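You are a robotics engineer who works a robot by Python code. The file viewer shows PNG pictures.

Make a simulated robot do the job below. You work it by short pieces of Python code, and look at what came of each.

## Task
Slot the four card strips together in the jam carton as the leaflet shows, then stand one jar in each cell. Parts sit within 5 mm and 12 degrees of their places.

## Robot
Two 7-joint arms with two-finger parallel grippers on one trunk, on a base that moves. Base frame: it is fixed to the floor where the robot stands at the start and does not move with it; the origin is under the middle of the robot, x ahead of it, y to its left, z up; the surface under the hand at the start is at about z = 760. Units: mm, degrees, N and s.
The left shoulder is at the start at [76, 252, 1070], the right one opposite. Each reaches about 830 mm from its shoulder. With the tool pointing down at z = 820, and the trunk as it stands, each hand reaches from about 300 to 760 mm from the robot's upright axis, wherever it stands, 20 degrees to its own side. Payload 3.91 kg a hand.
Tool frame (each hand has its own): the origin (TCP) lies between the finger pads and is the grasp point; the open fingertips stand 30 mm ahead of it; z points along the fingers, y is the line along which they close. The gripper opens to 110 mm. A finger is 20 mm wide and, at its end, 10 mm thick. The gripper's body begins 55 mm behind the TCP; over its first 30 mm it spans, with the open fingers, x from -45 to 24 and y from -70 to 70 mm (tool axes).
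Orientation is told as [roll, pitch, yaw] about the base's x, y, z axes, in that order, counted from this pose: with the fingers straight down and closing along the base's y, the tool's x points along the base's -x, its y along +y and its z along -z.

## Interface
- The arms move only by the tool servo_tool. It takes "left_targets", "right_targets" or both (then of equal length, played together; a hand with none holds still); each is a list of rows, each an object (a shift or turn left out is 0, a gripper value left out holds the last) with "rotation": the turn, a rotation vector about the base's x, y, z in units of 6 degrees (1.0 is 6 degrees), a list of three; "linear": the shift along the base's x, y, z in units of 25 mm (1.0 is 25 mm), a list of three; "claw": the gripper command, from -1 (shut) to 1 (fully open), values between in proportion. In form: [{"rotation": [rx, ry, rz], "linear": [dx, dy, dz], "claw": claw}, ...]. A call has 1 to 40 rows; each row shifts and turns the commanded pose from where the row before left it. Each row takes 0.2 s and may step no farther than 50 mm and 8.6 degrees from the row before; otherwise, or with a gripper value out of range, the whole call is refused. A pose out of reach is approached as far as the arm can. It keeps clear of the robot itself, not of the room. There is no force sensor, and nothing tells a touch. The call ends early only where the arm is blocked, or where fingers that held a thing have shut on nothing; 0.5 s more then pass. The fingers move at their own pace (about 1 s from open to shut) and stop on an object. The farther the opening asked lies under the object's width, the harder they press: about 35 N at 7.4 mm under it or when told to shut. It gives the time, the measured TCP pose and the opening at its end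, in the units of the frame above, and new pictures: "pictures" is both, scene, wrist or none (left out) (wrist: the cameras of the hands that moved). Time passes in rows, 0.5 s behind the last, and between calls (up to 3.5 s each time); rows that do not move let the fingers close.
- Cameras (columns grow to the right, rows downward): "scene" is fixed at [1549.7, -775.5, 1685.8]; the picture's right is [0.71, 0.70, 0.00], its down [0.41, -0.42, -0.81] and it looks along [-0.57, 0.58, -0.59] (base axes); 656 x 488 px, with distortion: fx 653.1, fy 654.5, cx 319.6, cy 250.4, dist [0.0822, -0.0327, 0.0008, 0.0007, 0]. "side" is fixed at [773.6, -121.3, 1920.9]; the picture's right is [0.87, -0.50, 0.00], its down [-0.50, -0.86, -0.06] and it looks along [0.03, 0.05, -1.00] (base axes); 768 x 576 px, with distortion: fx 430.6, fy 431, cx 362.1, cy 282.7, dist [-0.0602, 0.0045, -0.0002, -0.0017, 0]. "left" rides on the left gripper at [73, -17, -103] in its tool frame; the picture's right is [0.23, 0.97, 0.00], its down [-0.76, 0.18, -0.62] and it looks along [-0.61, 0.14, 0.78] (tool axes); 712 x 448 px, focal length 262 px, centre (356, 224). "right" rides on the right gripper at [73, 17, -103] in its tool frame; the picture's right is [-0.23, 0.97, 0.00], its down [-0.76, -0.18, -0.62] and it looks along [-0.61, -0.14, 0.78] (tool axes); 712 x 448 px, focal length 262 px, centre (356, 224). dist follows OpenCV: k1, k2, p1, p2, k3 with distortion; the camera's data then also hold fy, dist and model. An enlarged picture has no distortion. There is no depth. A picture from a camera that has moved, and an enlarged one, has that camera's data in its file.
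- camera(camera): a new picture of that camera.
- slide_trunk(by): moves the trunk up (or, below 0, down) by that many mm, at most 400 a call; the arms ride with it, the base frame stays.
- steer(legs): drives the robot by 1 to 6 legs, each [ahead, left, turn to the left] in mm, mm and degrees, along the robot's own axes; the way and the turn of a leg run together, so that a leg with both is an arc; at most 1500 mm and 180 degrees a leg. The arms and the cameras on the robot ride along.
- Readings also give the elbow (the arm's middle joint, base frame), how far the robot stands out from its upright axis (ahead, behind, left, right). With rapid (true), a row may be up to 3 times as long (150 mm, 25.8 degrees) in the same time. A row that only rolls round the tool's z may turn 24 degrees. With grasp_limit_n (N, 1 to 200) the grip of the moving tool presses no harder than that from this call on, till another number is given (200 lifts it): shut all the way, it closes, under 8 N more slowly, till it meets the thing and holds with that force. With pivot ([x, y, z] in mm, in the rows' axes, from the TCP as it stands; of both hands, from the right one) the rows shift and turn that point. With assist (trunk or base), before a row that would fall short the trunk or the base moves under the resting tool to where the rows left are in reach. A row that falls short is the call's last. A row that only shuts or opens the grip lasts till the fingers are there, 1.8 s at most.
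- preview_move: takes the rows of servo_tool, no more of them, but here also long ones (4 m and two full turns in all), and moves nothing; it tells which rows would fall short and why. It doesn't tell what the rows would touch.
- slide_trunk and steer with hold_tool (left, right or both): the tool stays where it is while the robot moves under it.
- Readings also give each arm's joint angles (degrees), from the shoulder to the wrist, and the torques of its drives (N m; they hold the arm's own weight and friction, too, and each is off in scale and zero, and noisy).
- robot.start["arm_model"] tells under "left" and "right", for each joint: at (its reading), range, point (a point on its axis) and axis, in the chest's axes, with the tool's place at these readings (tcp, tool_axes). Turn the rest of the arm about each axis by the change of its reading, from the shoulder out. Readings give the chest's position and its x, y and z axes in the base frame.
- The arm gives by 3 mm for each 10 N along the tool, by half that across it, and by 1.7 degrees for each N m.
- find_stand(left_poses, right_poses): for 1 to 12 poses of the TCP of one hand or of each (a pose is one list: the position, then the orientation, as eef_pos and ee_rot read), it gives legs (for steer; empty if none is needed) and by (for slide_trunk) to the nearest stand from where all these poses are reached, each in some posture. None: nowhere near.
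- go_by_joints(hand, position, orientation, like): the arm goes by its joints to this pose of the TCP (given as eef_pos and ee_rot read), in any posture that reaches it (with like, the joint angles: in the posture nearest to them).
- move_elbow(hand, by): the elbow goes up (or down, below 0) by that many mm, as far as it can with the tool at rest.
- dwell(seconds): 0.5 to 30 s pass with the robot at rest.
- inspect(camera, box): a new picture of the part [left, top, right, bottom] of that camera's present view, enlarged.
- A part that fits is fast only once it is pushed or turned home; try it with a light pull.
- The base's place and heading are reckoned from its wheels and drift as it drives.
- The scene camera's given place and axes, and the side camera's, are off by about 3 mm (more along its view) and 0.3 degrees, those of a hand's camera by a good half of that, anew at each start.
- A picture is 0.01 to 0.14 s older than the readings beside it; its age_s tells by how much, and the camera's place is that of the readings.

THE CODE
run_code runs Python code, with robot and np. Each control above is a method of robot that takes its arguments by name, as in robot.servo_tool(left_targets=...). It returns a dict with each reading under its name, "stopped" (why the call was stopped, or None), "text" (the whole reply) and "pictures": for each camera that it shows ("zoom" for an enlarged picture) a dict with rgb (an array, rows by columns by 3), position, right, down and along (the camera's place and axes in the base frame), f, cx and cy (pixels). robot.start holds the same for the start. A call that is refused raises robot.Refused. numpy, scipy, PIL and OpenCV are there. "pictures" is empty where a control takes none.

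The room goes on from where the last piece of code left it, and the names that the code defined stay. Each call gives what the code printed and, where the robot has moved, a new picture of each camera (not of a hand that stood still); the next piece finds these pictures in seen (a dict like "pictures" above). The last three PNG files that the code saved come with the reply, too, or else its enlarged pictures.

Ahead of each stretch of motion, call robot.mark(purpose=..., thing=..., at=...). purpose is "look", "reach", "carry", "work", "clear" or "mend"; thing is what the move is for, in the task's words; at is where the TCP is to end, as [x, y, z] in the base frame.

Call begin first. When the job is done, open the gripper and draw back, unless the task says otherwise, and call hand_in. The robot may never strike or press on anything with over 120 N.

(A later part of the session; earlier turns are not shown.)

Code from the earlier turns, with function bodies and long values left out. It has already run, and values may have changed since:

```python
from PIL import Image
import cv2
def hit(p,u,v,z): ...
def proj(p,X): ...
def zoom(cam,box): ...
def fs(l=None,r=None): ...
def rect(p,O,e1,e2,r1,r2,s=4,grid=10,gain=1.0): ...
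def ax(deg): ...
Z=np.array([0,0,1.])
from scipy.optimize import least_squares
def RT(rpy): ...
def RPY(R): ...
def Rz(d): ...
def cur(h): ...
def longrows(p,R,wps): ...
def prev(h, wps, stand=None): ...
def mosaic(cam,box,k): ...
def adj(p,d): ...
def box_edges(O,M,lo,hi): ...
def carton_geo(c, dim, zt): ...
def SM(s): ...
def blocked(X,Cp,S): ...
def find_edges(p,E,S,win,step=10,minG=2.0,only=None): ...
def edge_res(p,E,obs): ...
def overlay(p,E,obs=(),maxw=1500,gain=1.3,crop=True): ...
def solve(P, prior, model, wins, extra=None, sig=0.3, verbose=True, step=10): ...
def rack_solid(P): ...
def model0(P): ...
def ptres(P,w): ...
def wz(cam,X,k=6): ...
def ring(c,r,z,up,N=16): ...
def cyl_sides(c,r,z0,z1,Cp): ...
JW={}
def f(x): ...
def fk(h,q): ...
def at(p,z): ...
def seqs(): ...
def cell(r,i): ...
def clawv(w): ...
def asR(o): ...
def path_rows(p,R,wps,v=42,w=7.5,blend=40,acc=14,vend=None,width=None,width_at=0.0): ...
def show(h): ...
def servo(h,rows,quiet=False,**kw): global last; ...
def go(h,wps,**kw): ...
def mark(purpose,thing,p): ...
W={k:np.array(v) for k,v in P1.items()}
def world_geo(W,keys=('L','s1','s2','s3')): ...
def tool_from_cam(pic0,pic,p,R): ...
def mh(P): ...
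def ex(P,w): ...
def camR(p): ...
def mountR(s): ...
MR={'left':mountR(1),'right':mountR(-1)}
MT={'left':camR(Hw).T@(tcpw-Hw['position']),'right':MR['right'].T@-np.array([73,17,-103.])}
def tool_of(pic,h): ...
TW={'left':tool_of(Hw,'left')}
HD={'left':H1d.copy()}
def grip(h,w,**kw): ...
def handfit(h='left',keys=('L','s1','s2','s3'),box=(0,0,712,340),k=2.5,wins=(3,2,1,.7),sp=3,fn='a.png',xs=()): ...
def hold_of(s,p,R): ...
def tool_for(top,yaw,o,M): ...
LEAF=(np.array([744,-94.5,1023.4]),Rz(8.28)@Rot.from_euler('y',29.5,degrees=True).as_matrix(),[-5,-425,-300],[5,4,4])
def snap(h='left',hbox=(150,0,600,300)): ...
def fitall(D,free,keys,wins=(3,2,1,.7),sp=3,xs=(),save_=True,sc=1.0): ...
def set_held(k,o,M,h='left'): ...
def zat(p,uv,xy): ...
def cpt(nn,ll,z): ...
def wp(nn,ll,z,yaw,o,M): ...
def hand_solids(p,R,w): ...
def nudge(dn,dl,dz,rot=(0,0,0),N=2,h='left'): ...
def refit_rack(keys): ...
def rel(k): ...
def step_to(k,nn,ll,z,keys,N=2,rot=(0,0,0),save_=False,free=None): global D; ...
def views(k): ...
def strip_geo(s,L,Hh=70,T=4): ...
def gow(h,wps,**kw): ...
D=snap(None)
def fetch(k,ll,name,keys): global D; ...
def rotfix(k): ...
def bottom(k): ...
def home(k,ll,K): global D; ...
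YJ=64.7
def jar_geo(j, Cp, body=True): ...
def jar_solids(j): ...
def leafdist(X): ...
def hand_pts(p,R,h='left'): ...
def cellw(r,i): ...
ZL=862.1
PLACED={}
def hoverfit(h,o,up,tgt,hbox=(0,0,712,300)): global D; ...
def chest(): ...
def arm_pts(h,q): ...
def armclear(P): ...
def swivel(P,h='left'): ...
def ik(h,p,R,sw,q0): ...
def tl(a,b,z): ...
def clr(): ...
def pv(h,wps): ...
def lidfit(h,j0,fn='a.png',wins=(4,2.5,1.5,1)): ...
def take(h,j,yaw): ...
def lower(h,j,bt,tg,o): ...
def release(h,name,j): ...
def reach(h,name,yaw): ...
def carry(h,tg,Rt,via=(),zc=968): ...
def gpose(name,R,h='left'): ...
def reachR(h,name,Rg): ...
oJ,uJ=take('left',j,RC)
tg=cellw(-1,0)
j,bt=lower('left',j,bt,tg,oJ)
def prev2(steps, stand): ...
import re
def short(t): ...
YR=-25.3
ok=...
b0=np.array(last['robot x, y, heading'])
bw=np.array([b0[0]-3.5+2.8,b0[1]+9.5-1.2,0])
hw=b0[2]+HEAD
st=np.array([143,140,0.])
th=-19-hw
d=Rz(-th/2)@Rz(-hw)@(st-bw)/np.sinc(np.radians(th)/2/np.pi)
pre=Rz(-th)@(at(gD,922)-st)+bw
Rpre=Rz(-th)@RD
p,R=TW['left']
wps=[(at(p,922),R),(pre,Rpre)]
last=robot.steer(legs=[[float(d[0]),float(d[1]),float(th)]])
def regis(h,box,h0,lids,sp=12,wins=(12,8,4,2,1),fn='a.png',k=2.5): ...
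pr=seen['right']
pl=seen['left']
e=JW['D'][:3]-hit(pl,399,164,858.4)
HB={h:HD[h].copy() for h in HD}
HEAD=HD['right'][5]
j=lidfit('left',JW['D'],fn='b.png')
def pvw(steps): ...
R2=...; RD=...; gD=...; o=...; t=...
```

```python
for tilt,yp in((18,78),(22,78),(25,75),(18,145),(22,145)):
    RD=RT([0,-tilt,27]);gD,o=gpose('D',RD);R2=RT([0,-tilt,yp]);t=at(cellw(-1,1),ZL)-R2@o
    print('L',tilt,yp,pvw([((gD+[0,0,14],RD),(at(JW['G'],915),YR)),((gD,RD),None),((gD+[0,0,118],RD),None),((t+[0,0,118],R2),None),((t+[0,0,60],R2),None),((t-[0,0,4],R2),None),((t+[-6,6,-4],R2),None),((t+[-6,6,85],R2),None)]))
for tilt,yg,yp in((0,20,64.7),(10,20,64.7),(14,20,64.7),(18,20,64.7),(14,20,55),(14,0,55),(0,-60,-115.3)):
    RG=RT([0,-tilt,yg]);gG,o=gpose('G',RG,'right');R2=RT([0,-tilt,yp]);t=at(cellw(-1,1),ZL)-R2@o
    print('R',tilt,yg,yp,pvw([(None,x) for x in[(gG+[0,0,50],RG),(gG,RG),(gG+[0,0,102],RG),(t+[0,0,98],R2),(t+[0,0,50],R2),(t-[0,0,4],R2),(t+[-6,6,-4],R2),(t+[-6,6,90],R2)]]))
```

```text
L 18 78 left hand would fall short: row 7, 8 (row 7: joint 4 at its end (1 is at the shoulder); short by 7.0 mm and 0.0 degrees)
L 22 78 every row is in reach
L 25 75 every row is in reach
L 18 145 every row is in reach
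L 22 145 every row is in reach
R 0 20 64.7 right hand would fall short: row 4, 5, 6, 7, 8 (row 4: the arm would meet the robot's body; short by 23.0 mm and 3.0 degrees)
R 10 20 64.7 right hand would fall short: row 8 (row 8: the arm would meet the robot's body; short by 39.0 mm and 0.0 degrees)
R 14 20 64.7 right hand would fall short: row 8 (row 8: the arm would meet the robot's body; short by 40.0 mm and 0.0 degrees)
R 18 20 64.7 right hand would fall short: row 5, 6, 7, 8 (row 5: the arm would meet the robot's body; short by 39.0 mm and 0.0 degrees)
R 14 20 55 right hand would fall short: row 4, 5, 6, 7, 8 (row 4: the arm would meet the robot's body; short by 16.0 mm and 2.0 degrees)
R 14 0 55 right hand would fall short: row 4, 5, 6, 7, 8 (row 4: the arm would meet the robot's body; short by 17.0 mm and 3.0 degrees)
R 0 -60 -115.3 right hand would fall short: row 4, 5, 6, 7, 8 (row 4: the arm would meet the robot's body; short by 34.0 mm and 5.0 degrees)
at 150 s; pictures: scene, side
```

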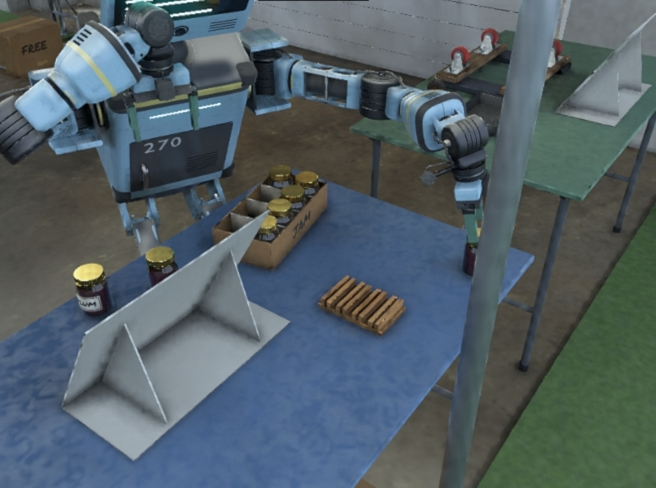

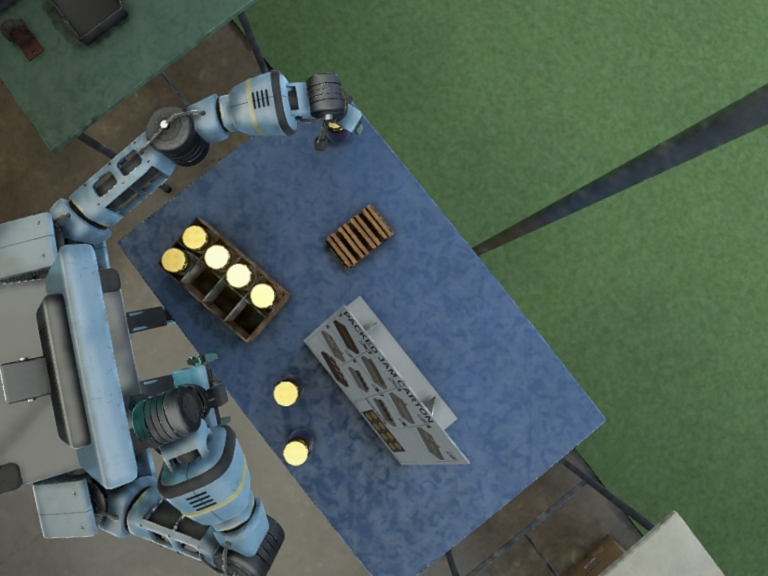

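```python
RD=RT([0,-25,27]);gD,o=gpose('D',RD)
for YP in(71,73,75):
    R2=RT([0,-25,YP]);t=at(cellw(-1,1),ZL)-R2@o
    a=pvw([((gD+[0,0,14],RD),(at(JW['G'],900),YR)),((gD,RD),None),((gD+[0,0,118],RD),None),((t+[0,0,118],R2),None),((t+[0,0,60],R2),None),((t-[0,0,4],R2),None),((t+[-4,4,-4],R2),None),((t+[-4,4,85],R2),None)]);print(YP,a)
    if a.startswith('every'): break
def gow2(lw,rw,lk={},rk={}):
    global last
    rows={};M=Rz(-HEAD)
    for h,w,k in(('left',lw,lk),('right',rw,rk)):
        rows[h]=path_rows(*TW[h],w,**k)
        for r in rows[h]:
            r['linear']=[float(x) for x in M@r['linear']];r['rotation']=[float(x) for x in M@r['rotation']]
    N=max(map(len,rows.values()))
    for h in rows: rows[h]+=[{'linear':[0,0,0]}]*(N-len(rows[h]))
    t=robot.preview_move(left_targets=rows['left'],right_targets=rows['right'])['text'];assert t.startswith('every'),t
    last=robot.servo_tool(left_targets=rows['left'],right_targets=rows['right'],pictures='wrist')
    for h,w in(('left',lw),('right',rw)):
        show(h);TW[h]=tool_of(adj(last['pictures'][h],HD[h]),h);print('  world',TW[h][0],RPY(TW[h][1]),'err',TW[h][0]-w[-1][0])
    assert not last['stopped'],last['text']
mark('reach','far jar',gD)
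gow2([(gD+[0,0,42],RD),(gD+[0,0,14],RD)],[(at(JW['G'],960),YR),(at(JW['G'],900),YR)],dict(v=20,acc=6,blend=14),dict(v=42,acc=12,vend=9,blend=30,width=80))
j=lidfit('left',JW['D'],fn='b.png')
```

```text
71 left hand would fall short: row 8 (row 8: the arm would meet the robot's body; short by 12.0 mm and 0.0 degrees)
73 every row is in reach
t 152.2 stop None | [951.0, 327.1, 881.8] [0.1, -24.8, 26.7] w 80.3 elbow [602.6, 428.8, 1056.1] 
  q [119.0, 46.1, -87.1, 60.8, -113.7, 77.4, -118.6] tq [15.96, -0.47, 11.08, 0.57, -0.52, -0.27, 0.02] base [152.8, 78.3, -17.8] chest [204.7, 60.6, 1079.1]
  world [952.49 332.17 881.38] [  0.11 -24.69  26.75] err [0.84 0.64 0.65]
t 152.2 stop None | [507.8, -211.8, 898.3] [-0.1, 0.0, -25.4] w 79.8 elbow [327.7, -465.1, 1082.1] 
  q [124.9, 44.0, -89.7, 121.9, -86.7, 91.0, -94.4] tq [18.12, 0.93, 5.29, -1.63, -0.06, -0.13, -0.15] base [152.8, 78.3, -17.8] chest [204.7, 60.6, 1079.1]
  world [ 505.29 -205.49  899.85] [ -0.01  -0.05 -25.32] err [-0.34  0.78 -0.15]
lid [959.81 335.39 858.88] vs expected [1.   0.71 0.42] in tool [ 2.13 -0.47 23.78] n 36 med 0.13
at 152 s; pictures: scene, right, left, side, b.png
```

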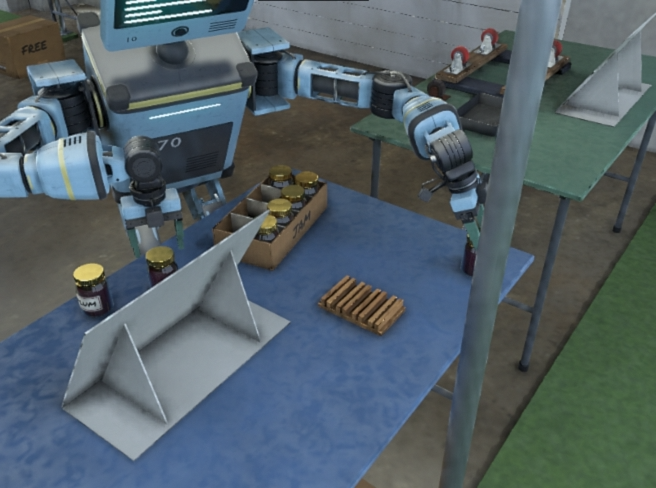

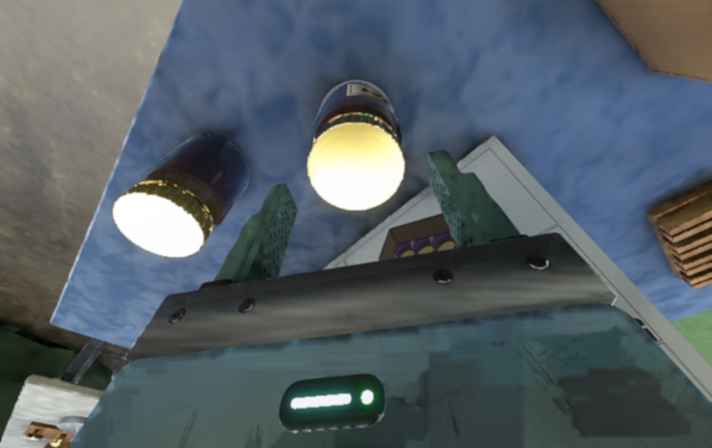

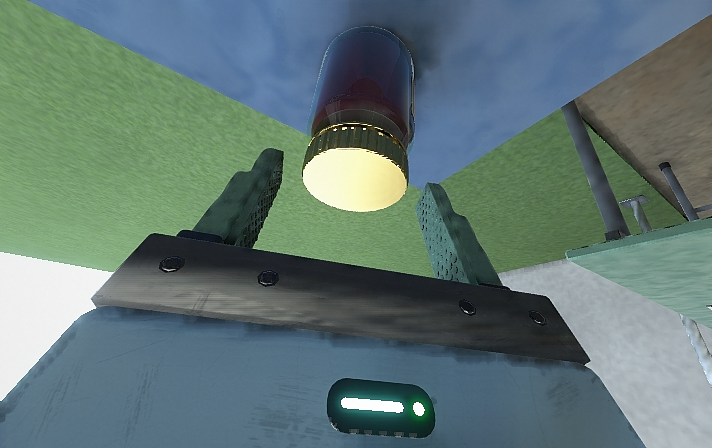

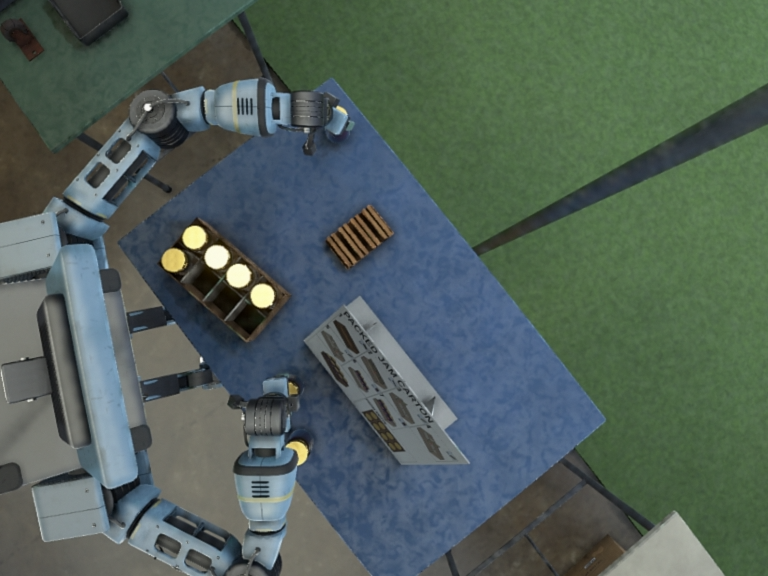

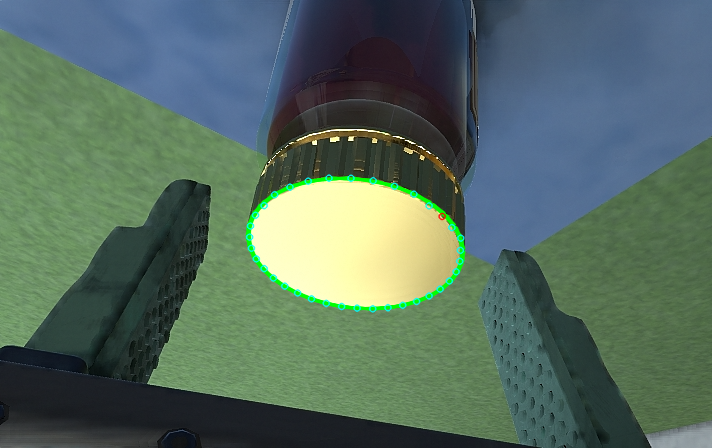

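```python
oJ,uJ=take('left',j,RD)
tg=cellw(-1,1);j,bt=carry('left',tg,Rz(74-27)@TW['left'][1],zc=988)
```

```text
t 153.3 stop None | [950.5, 328.0, 868.6] [-0.2, -25.3, 27.3] w 80.3 elbow [601.8, 428.8, 1050.3] 
  q [117.6, 46.1, -87.4, 60.9, -114.7, 75.7, -117.2] tq [15.38, -0.04, 10.92, 1.09, -0.48, -0.29, -0.07] base [152.8, 78.3, -17.8] chest [204.6, 60.7, 1079.1]
  world [951.52 331.83 867.98] [ -0.02 -25.37  27.33] err [-1.13 -0.41  0.83]
t 154.3 stop None | [950.5, 327.9, 868.6] [-0.1, -25.3, 27.3] w 57.8 elbow [601.8, 428.8, 1050.3] 
  q [117.6, 46.1, -87.4, 60.9, -114.7, 75.7, -117.2] tq [15.56, -0.02, 10.81, 0.87, -0.51, -0.19, 0.02] base [152.8, 78.3, -17.8] chest [204.6, 60.6, 1079.0]
  world [951.53 331.72 867.99] [ -0.   -25.37  27.3 ]
lid [959.21 335.63 858.72] vs expected [ 0.49  0.69 -1.05] in tool [-3.82 -0.06 12.07] n 29 med 0.08
every row is in reach
t 159.3 stop None | [446.9, 135.6, 951.8] [0.1, -25.2, 74.1] w 57.8 elbow [599.6, 294.7, 1212.6] 
  q [149.0, 21.1, -99.1, 140.1, -61.5, 94.6, 24.3] tq [10.22, -0.67, 9.84, -1.65, 0.24, 0.95, -0.07] base [152.8, 78.3, -17.8] chest [203.7, 61.0, 1080.4]
  world [447.84 141.56 953.14] [  0.08 -25.34  74.11] err [-0.52  2.93 -0.12]
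h [-0.99  1.91 -1.58  0.27 -0.28  0.07] 
  world [447.61 140.3  951.6 ] [ -0.19 -25.55  74.29] minus reading [ 0.71  4.7  -0.2 ]
carton [499.37 124.77 833.98  19.71]
side 249 med 0.11 out 20; scene 160 med 0.07 out 6; left 56 med 0.05 out 0; 
lid [449.96 148.63 942.28] vs expected [-0.08  0.03 -0.08] in tool [-3.79  0.03 12.14] n 29 med 0.07
lid off [ -0.16   1.89 108.3 ] bottom off [0.25 1.97 8.6 ]
at 159 s; pictures: scene, left, side, a.png
```

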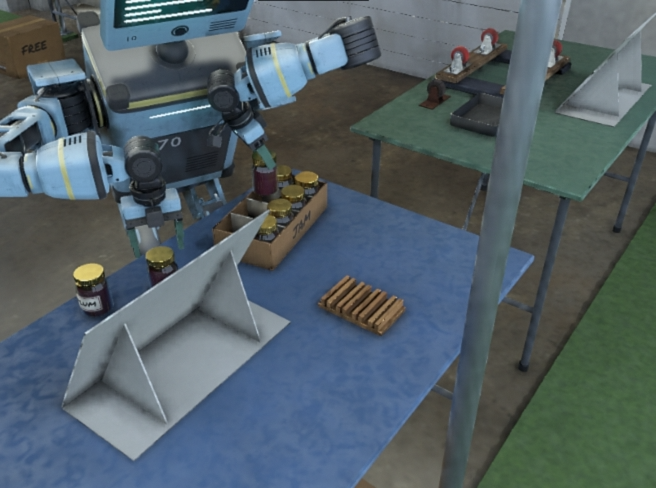

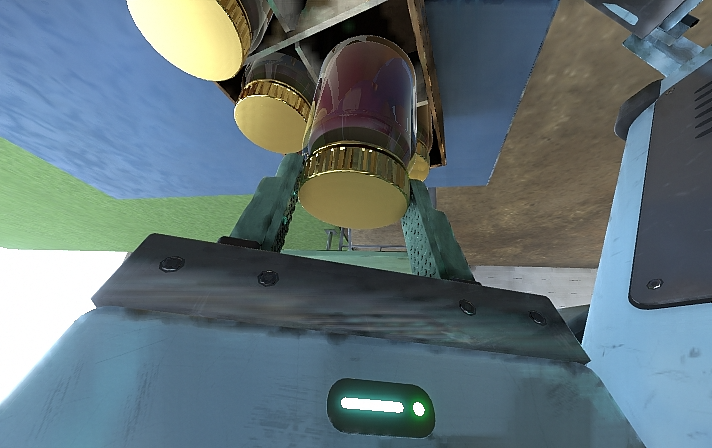

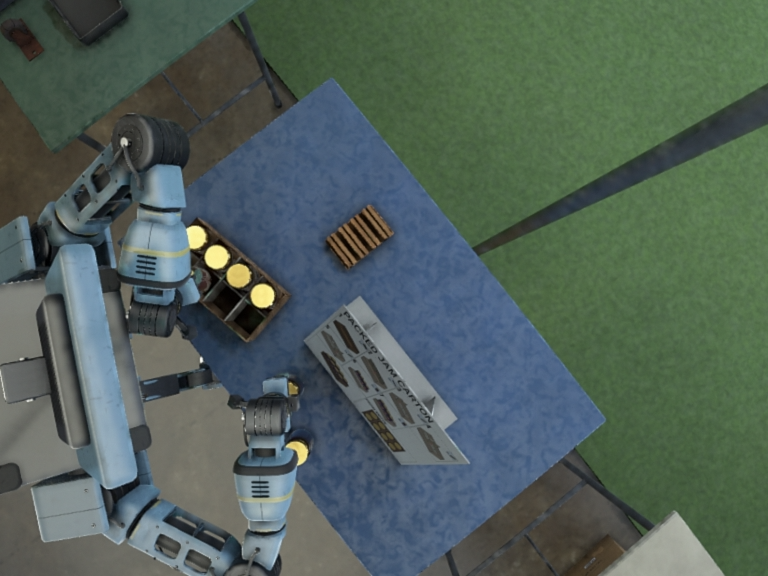

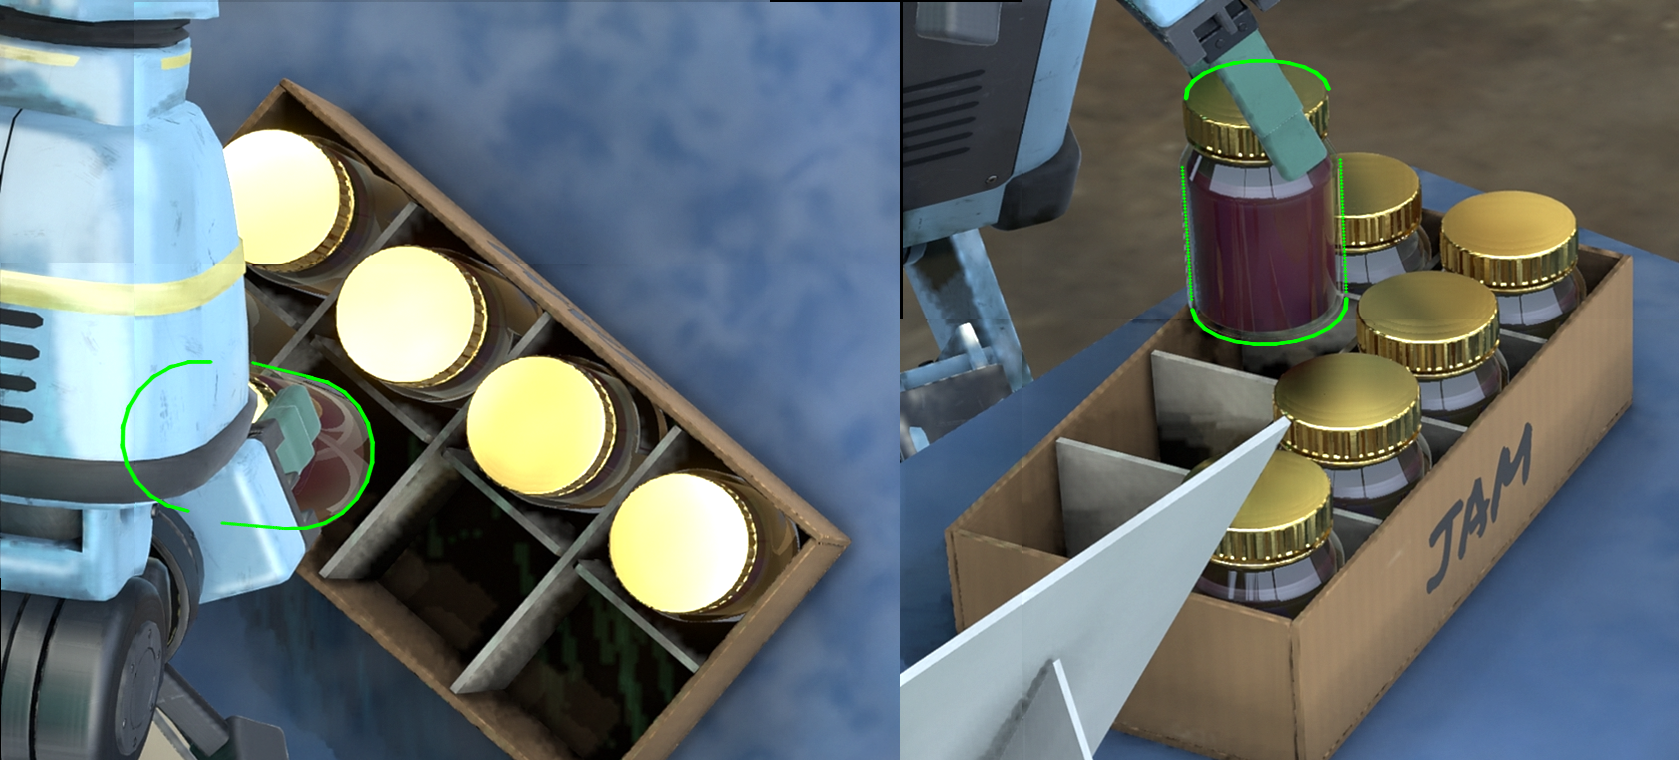

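```python
p,R=TW['left'];assert pv('left',[(p+[1,-2,-84],R)])
j,bt=lower('left',j,bt,tg,oJ)
```

```text
every row is in reach
t 161.6 stop None | [446.5, 132.3, 871.4] [0.0, -25.2, 74.2] w 57.8 elbow [614.0, 264.6, 1163.7] 
  q [140.2, 16.5, -110.1, 140.4, -76.4, 89.0, 29.5] tq [10.19, 0.17, 8.73, -0.02, 0.06, 0.72, -0.12] base [152.8, 78.3, -17.8] chest [203.7, 60.9, 1080.2]
  world [448.11 137.   870.63] [ -0.25 -25.57  74.3 ] err [-0.05 -1.43  0.9 ]
h [-0.1   2.23 -1.61  0.15 -0.04  0.09] 
  world [448.7  137.21 870.31] [ -0.03 -25.39  74.23] minus reading [ 2.2   4.91 -1.09]
carton [499.38 124.78 833.98  19.7 ]
side 214 med 0.14 out 18; scene 155 med 0.07 out 7; left 63 med 0.10 out 0; 
lid [451.13 145.99 860.69] vs expected [ 0.03  0.5  -0.36] in tool [-4.11  0.05 12.6 ] n 29 med 0.06
lid off [ 0.05 -0.99 26.72] bottom off [  0.09  -0.98 -72.98]
at 162 s; pictures: scene, left, side, a.png
```

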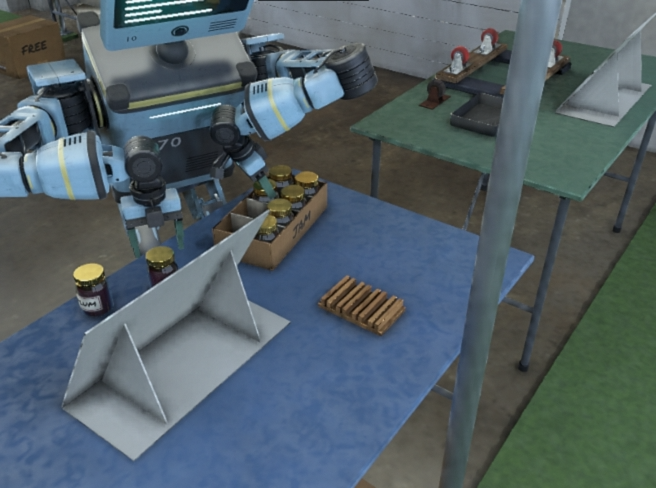

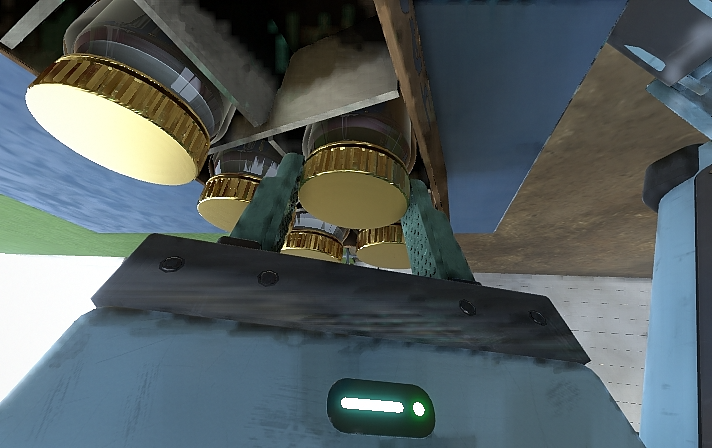

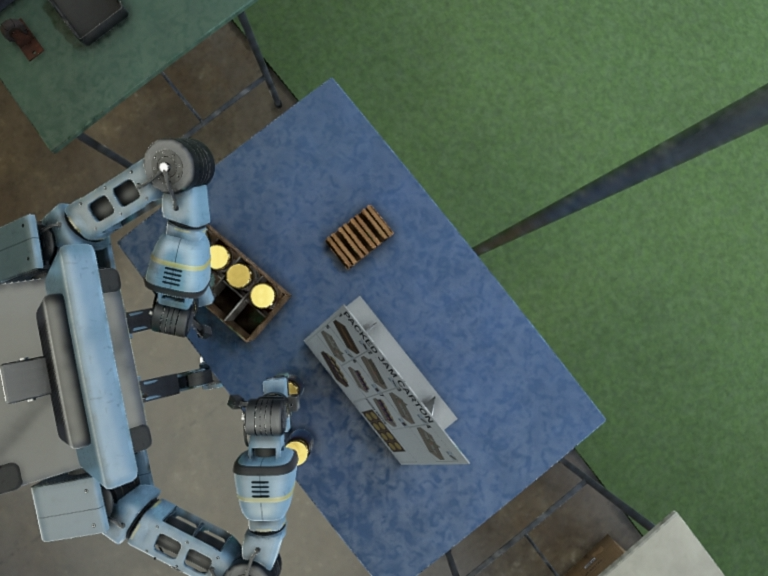

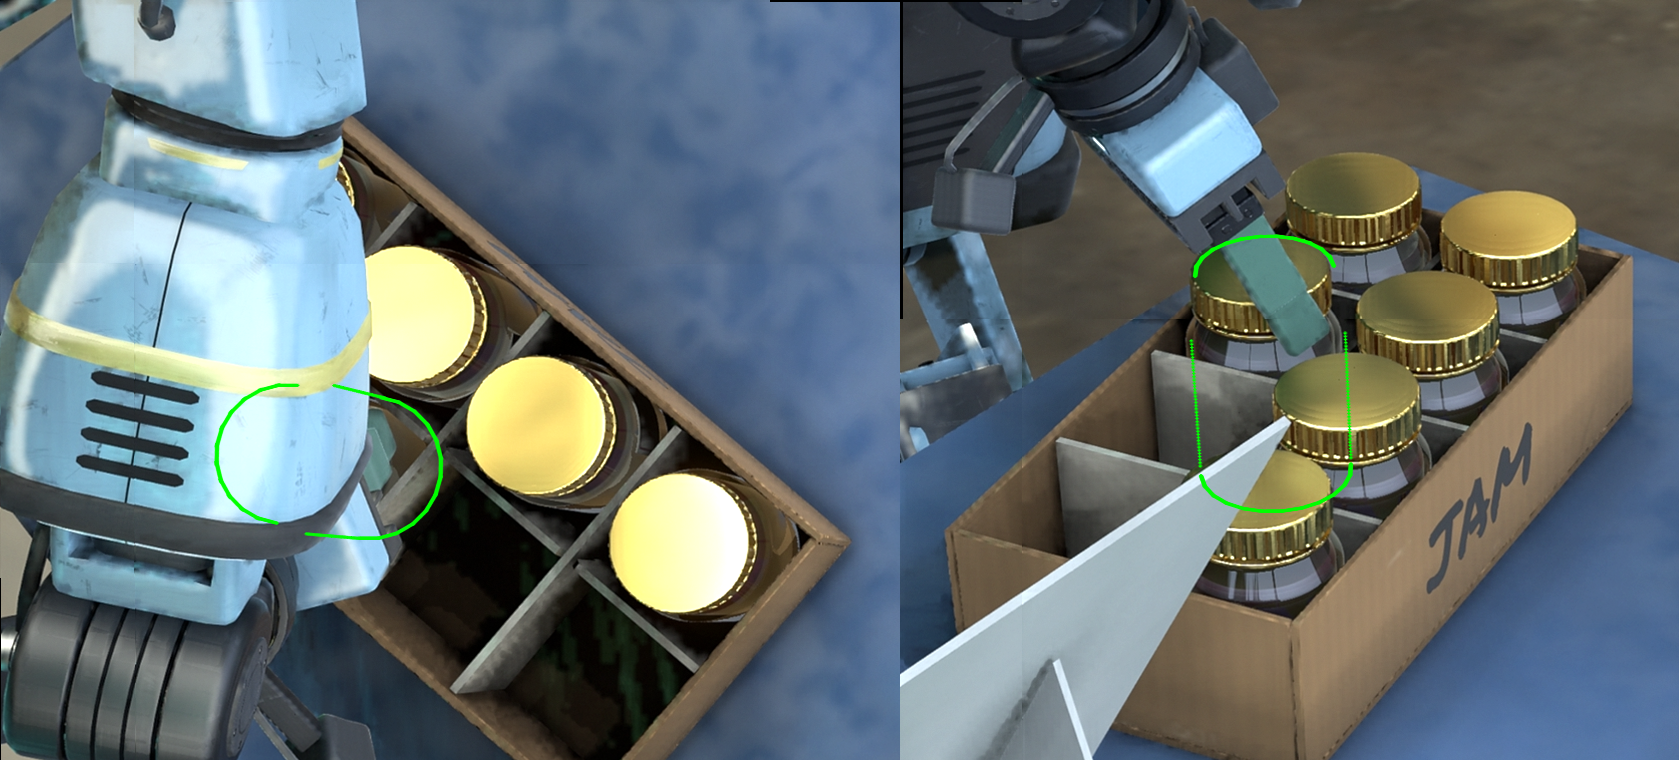

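```python
zr=zoom('right',[245,130,485,240]);zr['cam']='right';p,R=tool_of(zr,'right');w=last['right_gripper_width']
im=cv2.resize(np.clip(zr['rgb']*1.6,0,255).astype(np.uint8),None,fx=2,fy=2,interpolation=cv2.INTER_CUBIC)
for x in(10,-10):
    for s in(-1,1):
        u=proj(zr,p+R@[x,s*(w/2+0.8),30])*2+.5;print(x,s,u);cv2.circle(im,(int(u[0]),int(u[1])),4,(255,0,0),1)
Image.fromarray(im).save('a.png')
```

```text
10 -1 [224.67 424.29]
10 1 [1077.72  241.62]
-10 -1 [300.47 589.37]
-10 1 [1090.71  433.93]
at 162 s; pictures: a.png
```

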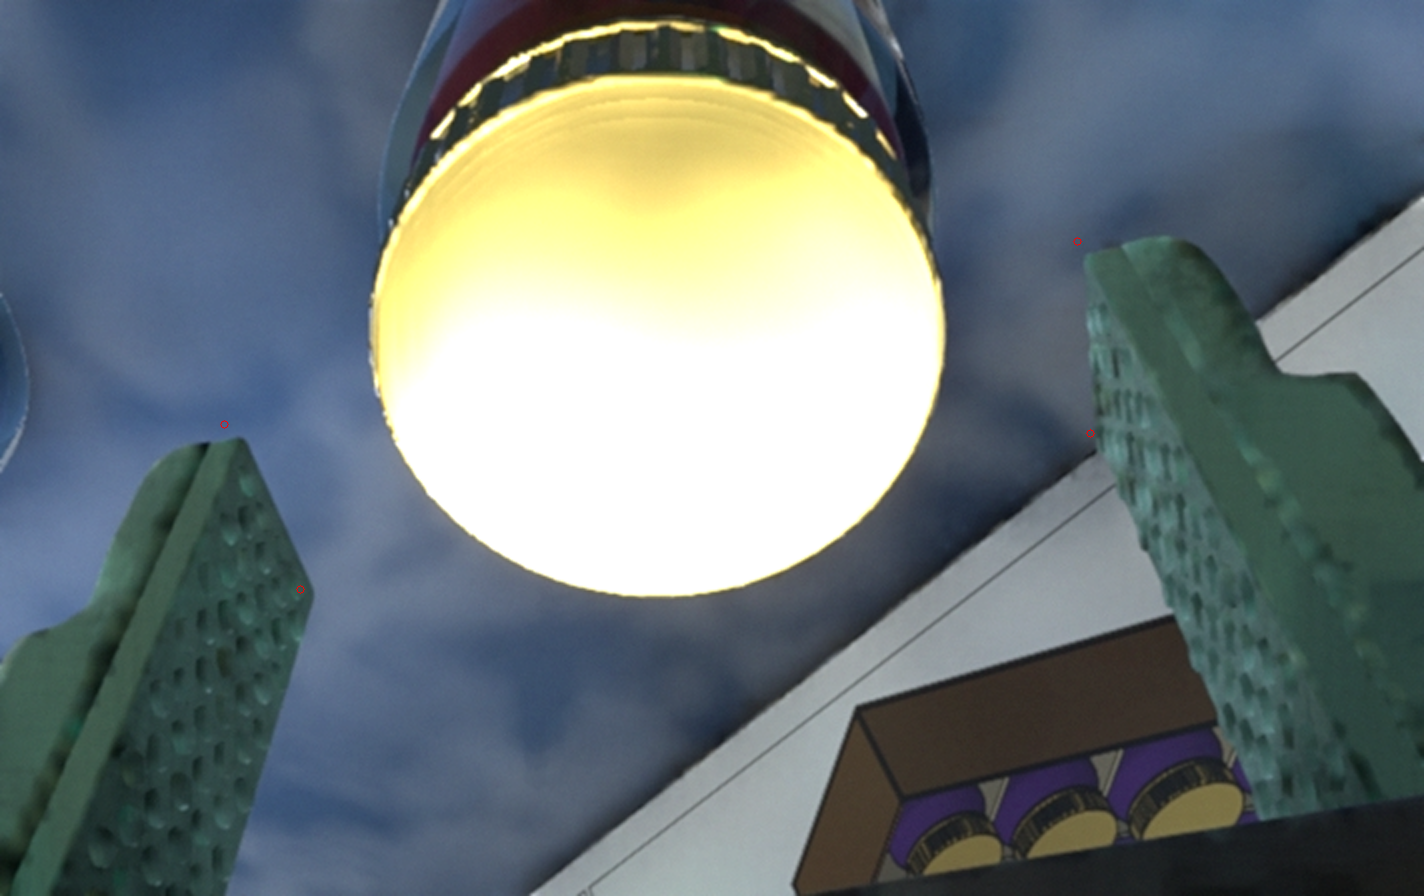

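```python
def f(d):
    r=[]
    for (x,s),uv in(((10,-1),(242,436)),((10,1),(1084,255)),((-10,-1),(315,596))):
        r+=list(proj(zr,p+R@(np.array([x,s*(w/2+0.5),30])+d))*2+.5-uv)
    return np.r_[np.array(r)/3,d/1.5]
dd=least_squares(f,np.zeros(3)).x;print(dd);MT['right']=MT['right']+MR['right'].T@dd
jD=j;PLACED['D']=at(jD,ZL)
j=lidfit('right',JW['G'],fn='b.png')
p,R=TW['left'];park=np.array([660,290,960.]);mark('clear','jar',park)
servo('left',[{'claw':clawv(70)}],quiet=True)
RR=asR(YR)
gow2([(at(p,928),R),(park,RT([0,-8,60]))],[(j+[0,0,22],RR)],dict(v=36,acc=8,blend=22),dict(v=8,acc=4))
j=lidfit('right',JW['G'],fn='b.png')
```

```text
[-1.44  0.79  0.12]
lid [ 504.08 -204.67  858.9 ] vs expected [-1.56  1.59  0.9 ] in tool [ 2.92 -0.67 40.75] n 36 med 0.06
t 165.3 stop None | [658.6, 285.4, 960.0] [0.0, -8.2, 60.2] w 69.6 elbow [512.7, 542.1, 1127.4] 
  q [149.1, 68.8, -106.2, 123.0, -83.2, 97.9, -49.7] tq [9.14, -3.86, 11.65, -0.27, -0.31, 0.19, 0.02] base [152.8, 78.3, -17.8] chest [203.8, 58.8, 1079.6]
  world [659.69 289.16 957.81] [ 0.12 -8.42 60.4 ] err [-0.31 -0.84 -2.19]
t 165.3 stop None | [502.5, -210.3, 880.8] [0.0, 0.0, -25.4] w 79.8 elbow [327.6, -465.2, 1075.2] 
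  q [123.2, 44.5, -91.0, 122.9, -89.1, 89.5, -93.8] tq [18.23, 0.03, 5.18, -1.54, 0.0, -0.06, -0.19] base [152.8, 78.3, -17.8] chest [203.8, 58.8, 1079.6]
  world [ 504.63 -205.33  882.35] [  0.03   0.   -25.37] err [ 0.56 -0.66  1.45]
lid [ 505.67 -204.86  859.45] vs expected [0.03 1.4  1.45] in tool [-0.74  0.85 22.9 ] n 36 med 0.09
at 165 s; pictures: scene, right, left, side, b.png
```

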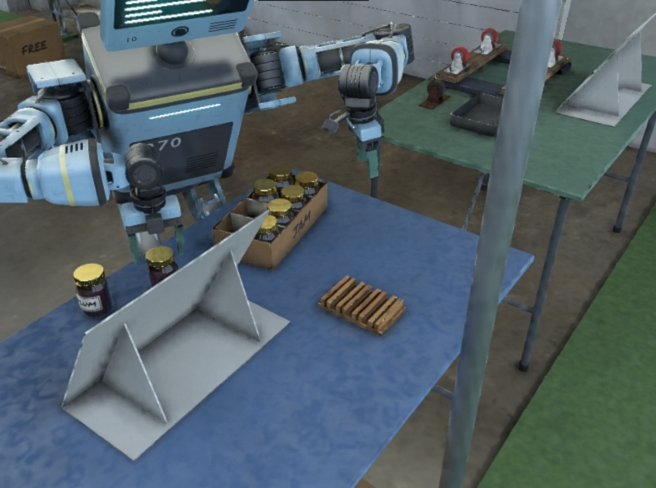

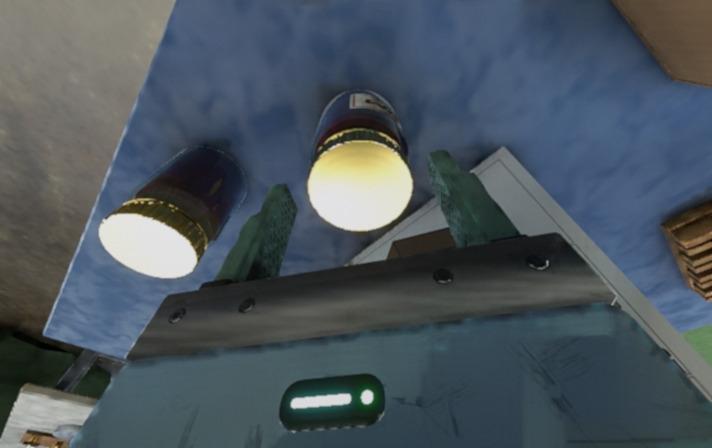

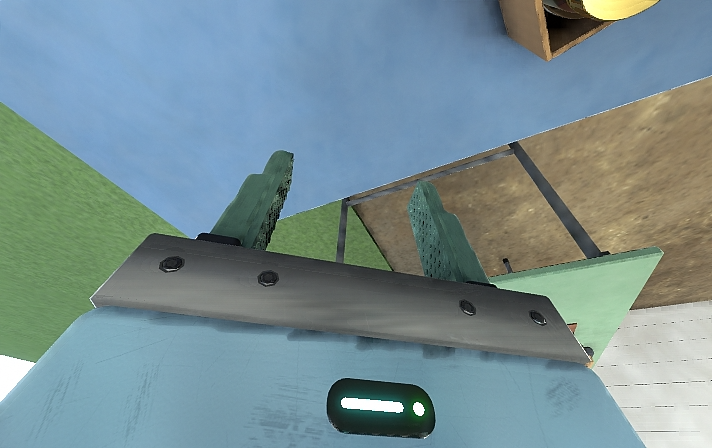

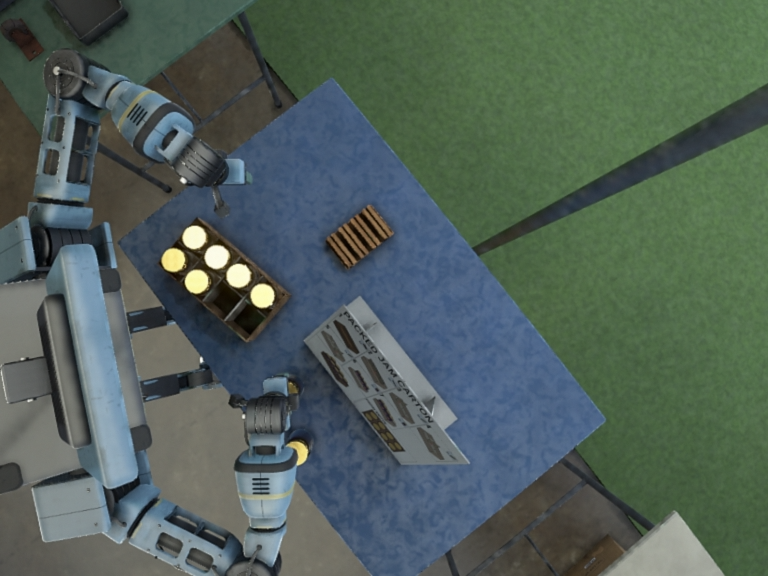

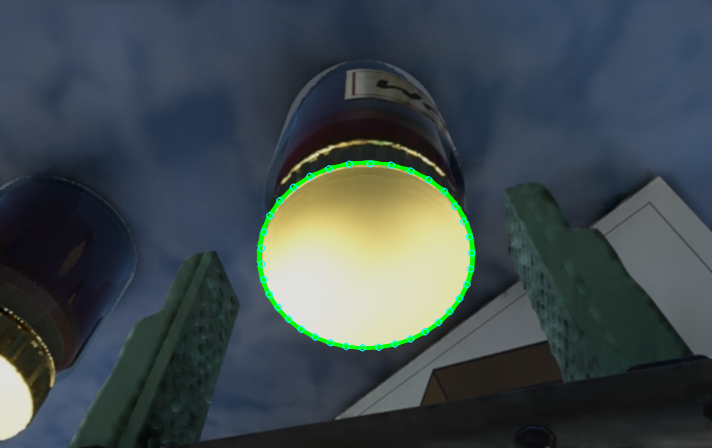

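```python
mark('reach','jar',j+[0,0,10])
oJ,uJ=take('right',j,YR)
tg=cellw(-1,2);j,bt=carry('right',tg,TW['right'][1])
```

```text
t 166.2 stop None | [504.6, -210.8, 867.9] [0.0, 0.0, -25.4] w 79.8 elbow [329.4, -465.5, 1065.4] 
  q [121.8, 44.2, -91.8, 122.6, -90.9, 88.5, -93.8] tq [17.6, -0.05, 5.14, -1.47, -0.05, -0.15, -0.16] base [152.8, 78.3, -17.8] chest [203.8, 58.8, 1079.6]
  world [ 504.55 -203.65  869.36] [  0.04   0.07 -25.35] err [-1.11  1.21 -0.08]
t 167.2 stop None | [504.5, -210.9, 867.8] [0.0, 0.0, -25.4] w 57.3 elbow [329.4, -465.5, 1065.4] 
  q [121.8, 44.2, -91.8, 122.7, -90.9, 88.5, -93.8] tq [17.87, 0.56, 5.2, -1.23, 0.04, -0.1, -0.18] base [152.8, 78.3, -17.8] chest [203.7, 58.8, 1079.6]
  world [ 504.5  -203.68  869.26] [  0.09   0.06 -25.36]
lid [ 504.32 -203.61  859.54] vs expected [-0.17  0.05  0.28] in tool [ 0.18 -0.03  9.72] n 28 med 0.06
every row is in reach
t 170.7 stop None | [477.5, 70.7, 952.3] [0.0, 0.0, -25.4] w 57.3 elbow [464.6, -237.6, 1142.3] 
  q [134.3, -2.8, -86.8, 108.0, -77.2, 88.5, -61.3] tq [18.03, 4.53, 6.35, -3.62, -0.07, -0.12, -0.21] base [152.8, 78.3, -17.8] chest [203.4, 60.2, 1080.8]
  world [477.4   77.65 951.96] [ -0.08   0.09 -25.36] err [ 0.93  2.11 -1.75]
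h [-1.07  5.02  3.15  0.05  0.02  0.05] 
  world [476.73  78.44 954.22] [ -0.09   0.18 -25.31] minus reading [-0.77  7.74  1.92]
carton [499.39 124.75 833.98  19.71]
side 232 med 0.13 out 16; scene 137 med 0.07 out 1; right 81 med 0.23 out 9; 
lid [476.76  78.37 944.1 ] vs expected [ 0.23 -0.12 -0.4 ] in tool [-0.09 -0.04 10.12] n 28 med 0.13
lid off [  1.36   2.43 110.11] bottom off [ 0.99  2.36 10.41]
at 171 s; pictures: scene, right, side, a.png
```

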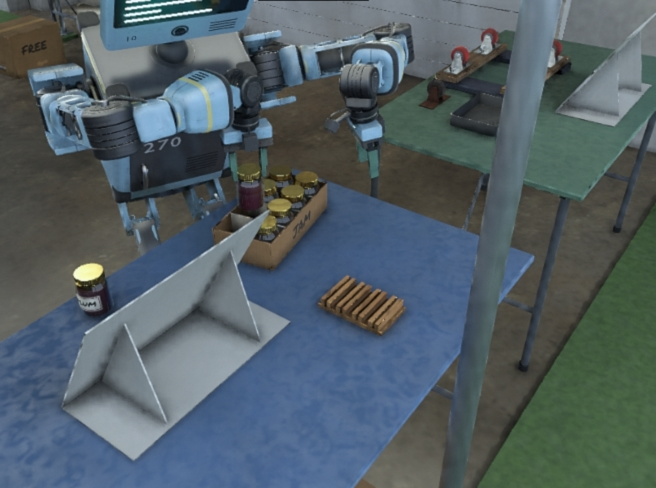

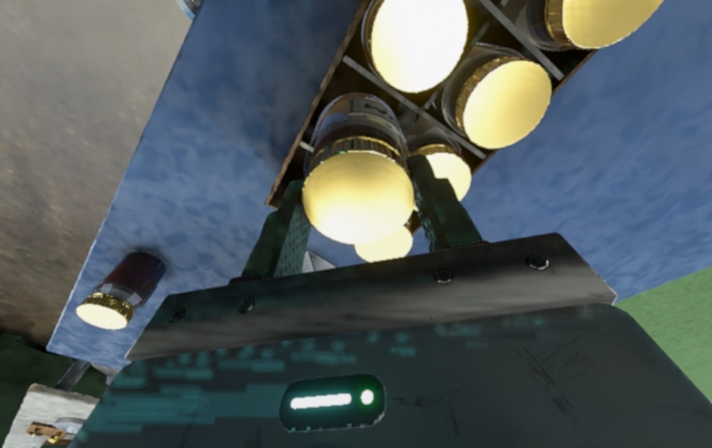

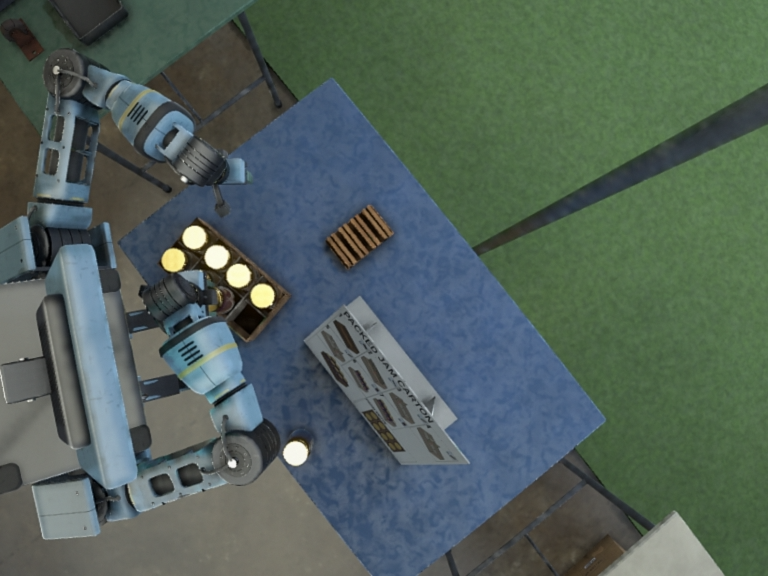

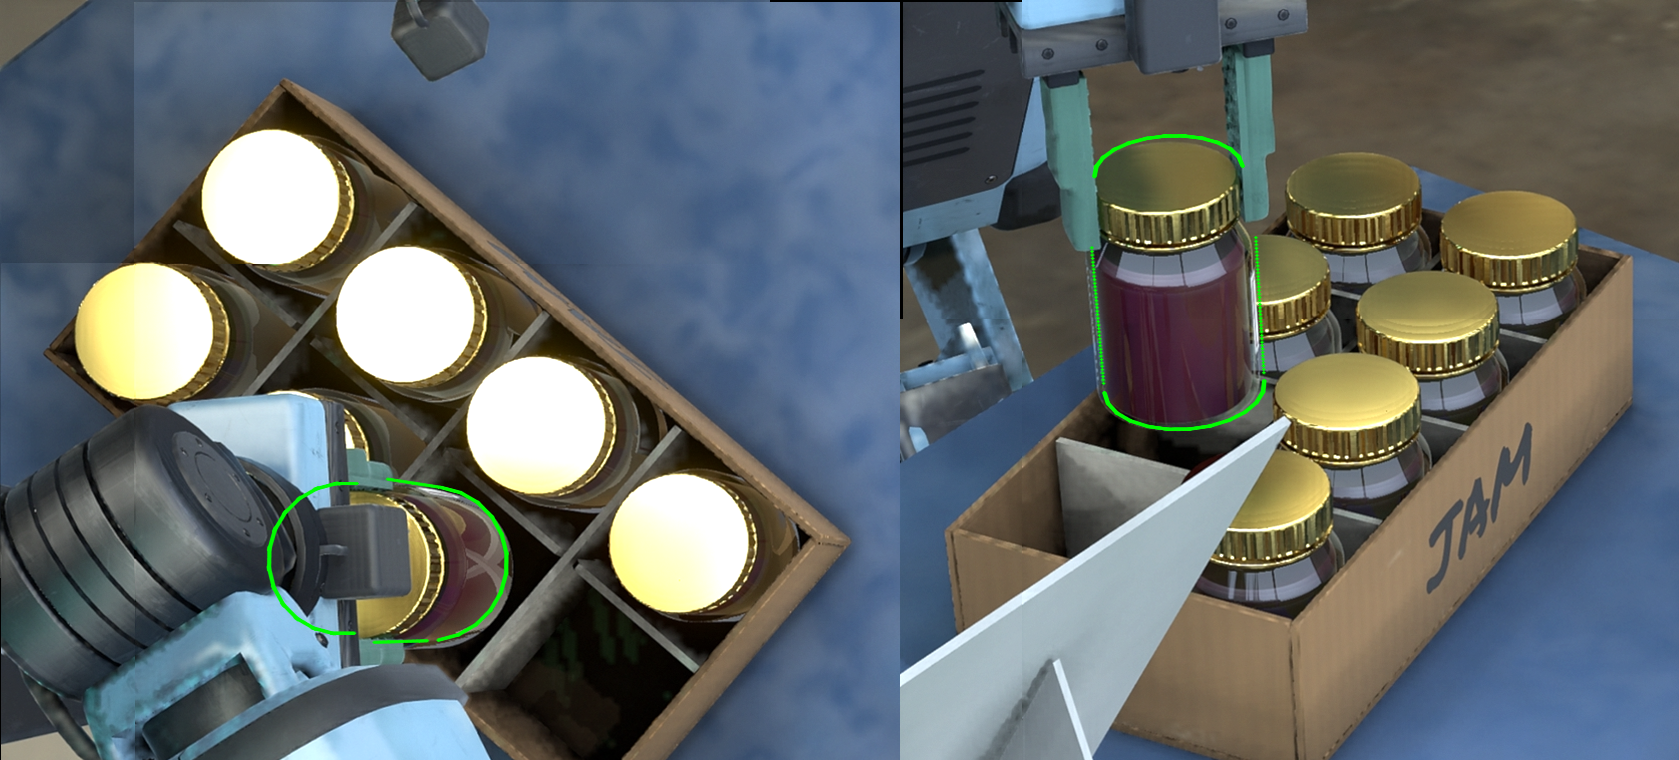

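```python
def jar_solids(j):
    return [(np.array(j[:3]),Rz(a),[-26,-10.7,-99],[26,10.7,-1]) for a in(0,45,90,135)]
def fixlid(D,j0,zs=5,wins=(3,2,1),S=()):
    def m(P):
        j=P['j'];E=[(A,B,Z,-Z) for A,B,_,_ in ring(j,28.8,j[2],1,32)];return [(D[c],E,[LEAF]+list(S)) for c in('side','scene')]
    Q,o=solve({'j':np.array(j0[:3])},{'j':(j0[:3],np.array([4,4,zs]))},m,wins,verbose=False)
    return Q['j'],[(len(x),round(float(np.median(abs(edge_res(pp,E,x)))),2)) for (pp,E,_),x in zip(m(Q),o) if x]
HS=hand_solids(*TW['right'],58)
for k in('E','F','B','A','C'):
    q,info=fixlid(D,PLACED[k],S=HS);print(k,q,q-PLACED[k],info);PLACED[k]=q
def hover2(h,o,tg,names):
    global D
    HD[h]=HB[h].copy()
    p,R=tool_of(adj(robot.camera(camera=h)['pictures'][h],HD[h]),h);jj=p+R@o
    Hp=mosaic(h,[240,0,712,270],2.5)
    def m(P):
        E,S=world_geo(W,());pic=adj(Hp,P['h'])
        for k in names: E=E+[(A,B,Z,-Z) for A,B,_,_ in ring(PLACED[k],28.88,PLACED[k][2],1,32)]
        for q in PLACED.values(): S=S+jar_solids(q)
        S=S+[(jj,Rz(a),[-33,-14,-100],[33,14,0]) for a in(0,45,90,135)]
        return [(pic,E,S+hand_solids(*tool_of(pic,h),58))]
    Q,ob=solve({'h':HD[h]},{'h':(HD[h],np.array([2,2,2,.15,.15,.2]))},m,(3,2,1,.7),step=8)
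    HD[h]=Q['h'];TW[h]=tool_of(adj(Hp,HD[h]),h);p,R=TW[h]
    Image.fromarray(overlay(*m(Q)[0][:2],ob[0],gain=1)).save('b.png')
    j=lidfit(h,p+R@o,fn=None,wins=(2,1));bt=j-99.7*R@uJ
    M=Rz(-W['c'][3]);print('lid off',M@(j-tg),'bottom off',M@(bt-tg))
    D=snap(None);q,info=fixlid(D,j,S=hand_solids(p,R,58));print('fixed cams lid off',M@(q-tg),info)
    Image.fromarray(np.hstack([overlay(D[c],jar_geo(j,D[c]['position']),gain=1.3,crop=False)[:760] for c in('side','scene')])).save('a.png')
    return j,bt
j,bt=hover2('right',oJ,tg,'EFBAC')
```

```text
E [575.57  30.46 861.75] [ 0.57  0.85 -0.35] [(32, 0.13), (10, 0.2)]
F [548.13 103.5  862.29] [0.24 0.17 0.19] [(32, 0.16), (19, 0.16)]
B [523.28 171.77 862.11] [ 0.91 -0.96  0.01] [(32, 0.17), (20, 0.26)]
A [498.21 243.51 862.19] [ 0.13 -0.08  0.09] [(32, 0.08), (18, 0.42)]
C [425.05 220.47 862.72] [0.73 1.1  0.62] [(27, 0.1), (18, 0.19)]
h [-0.14  1.1   2.78  0.16 -0.11 -0.  ] +- [0.37 0.41 0.29 0.09 0.1  0.05]
right 116 med 0.16 out 2; 
lid [477.91  74.61 943.76] vs expected [ 0.24 -0.12 -0.43] in tool [-0.09 -0.04 10.15] n 28 med 0.14
lid off [  1.17  -1.49 109.77] bottom off [ 1.08 -1.47 10.07]
fixed cams lid off [  2.13  -2.77 110.2 ] [(13, 0.04), (20, 0.18)]
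at 171 s; pictures: b.png, a.png
```

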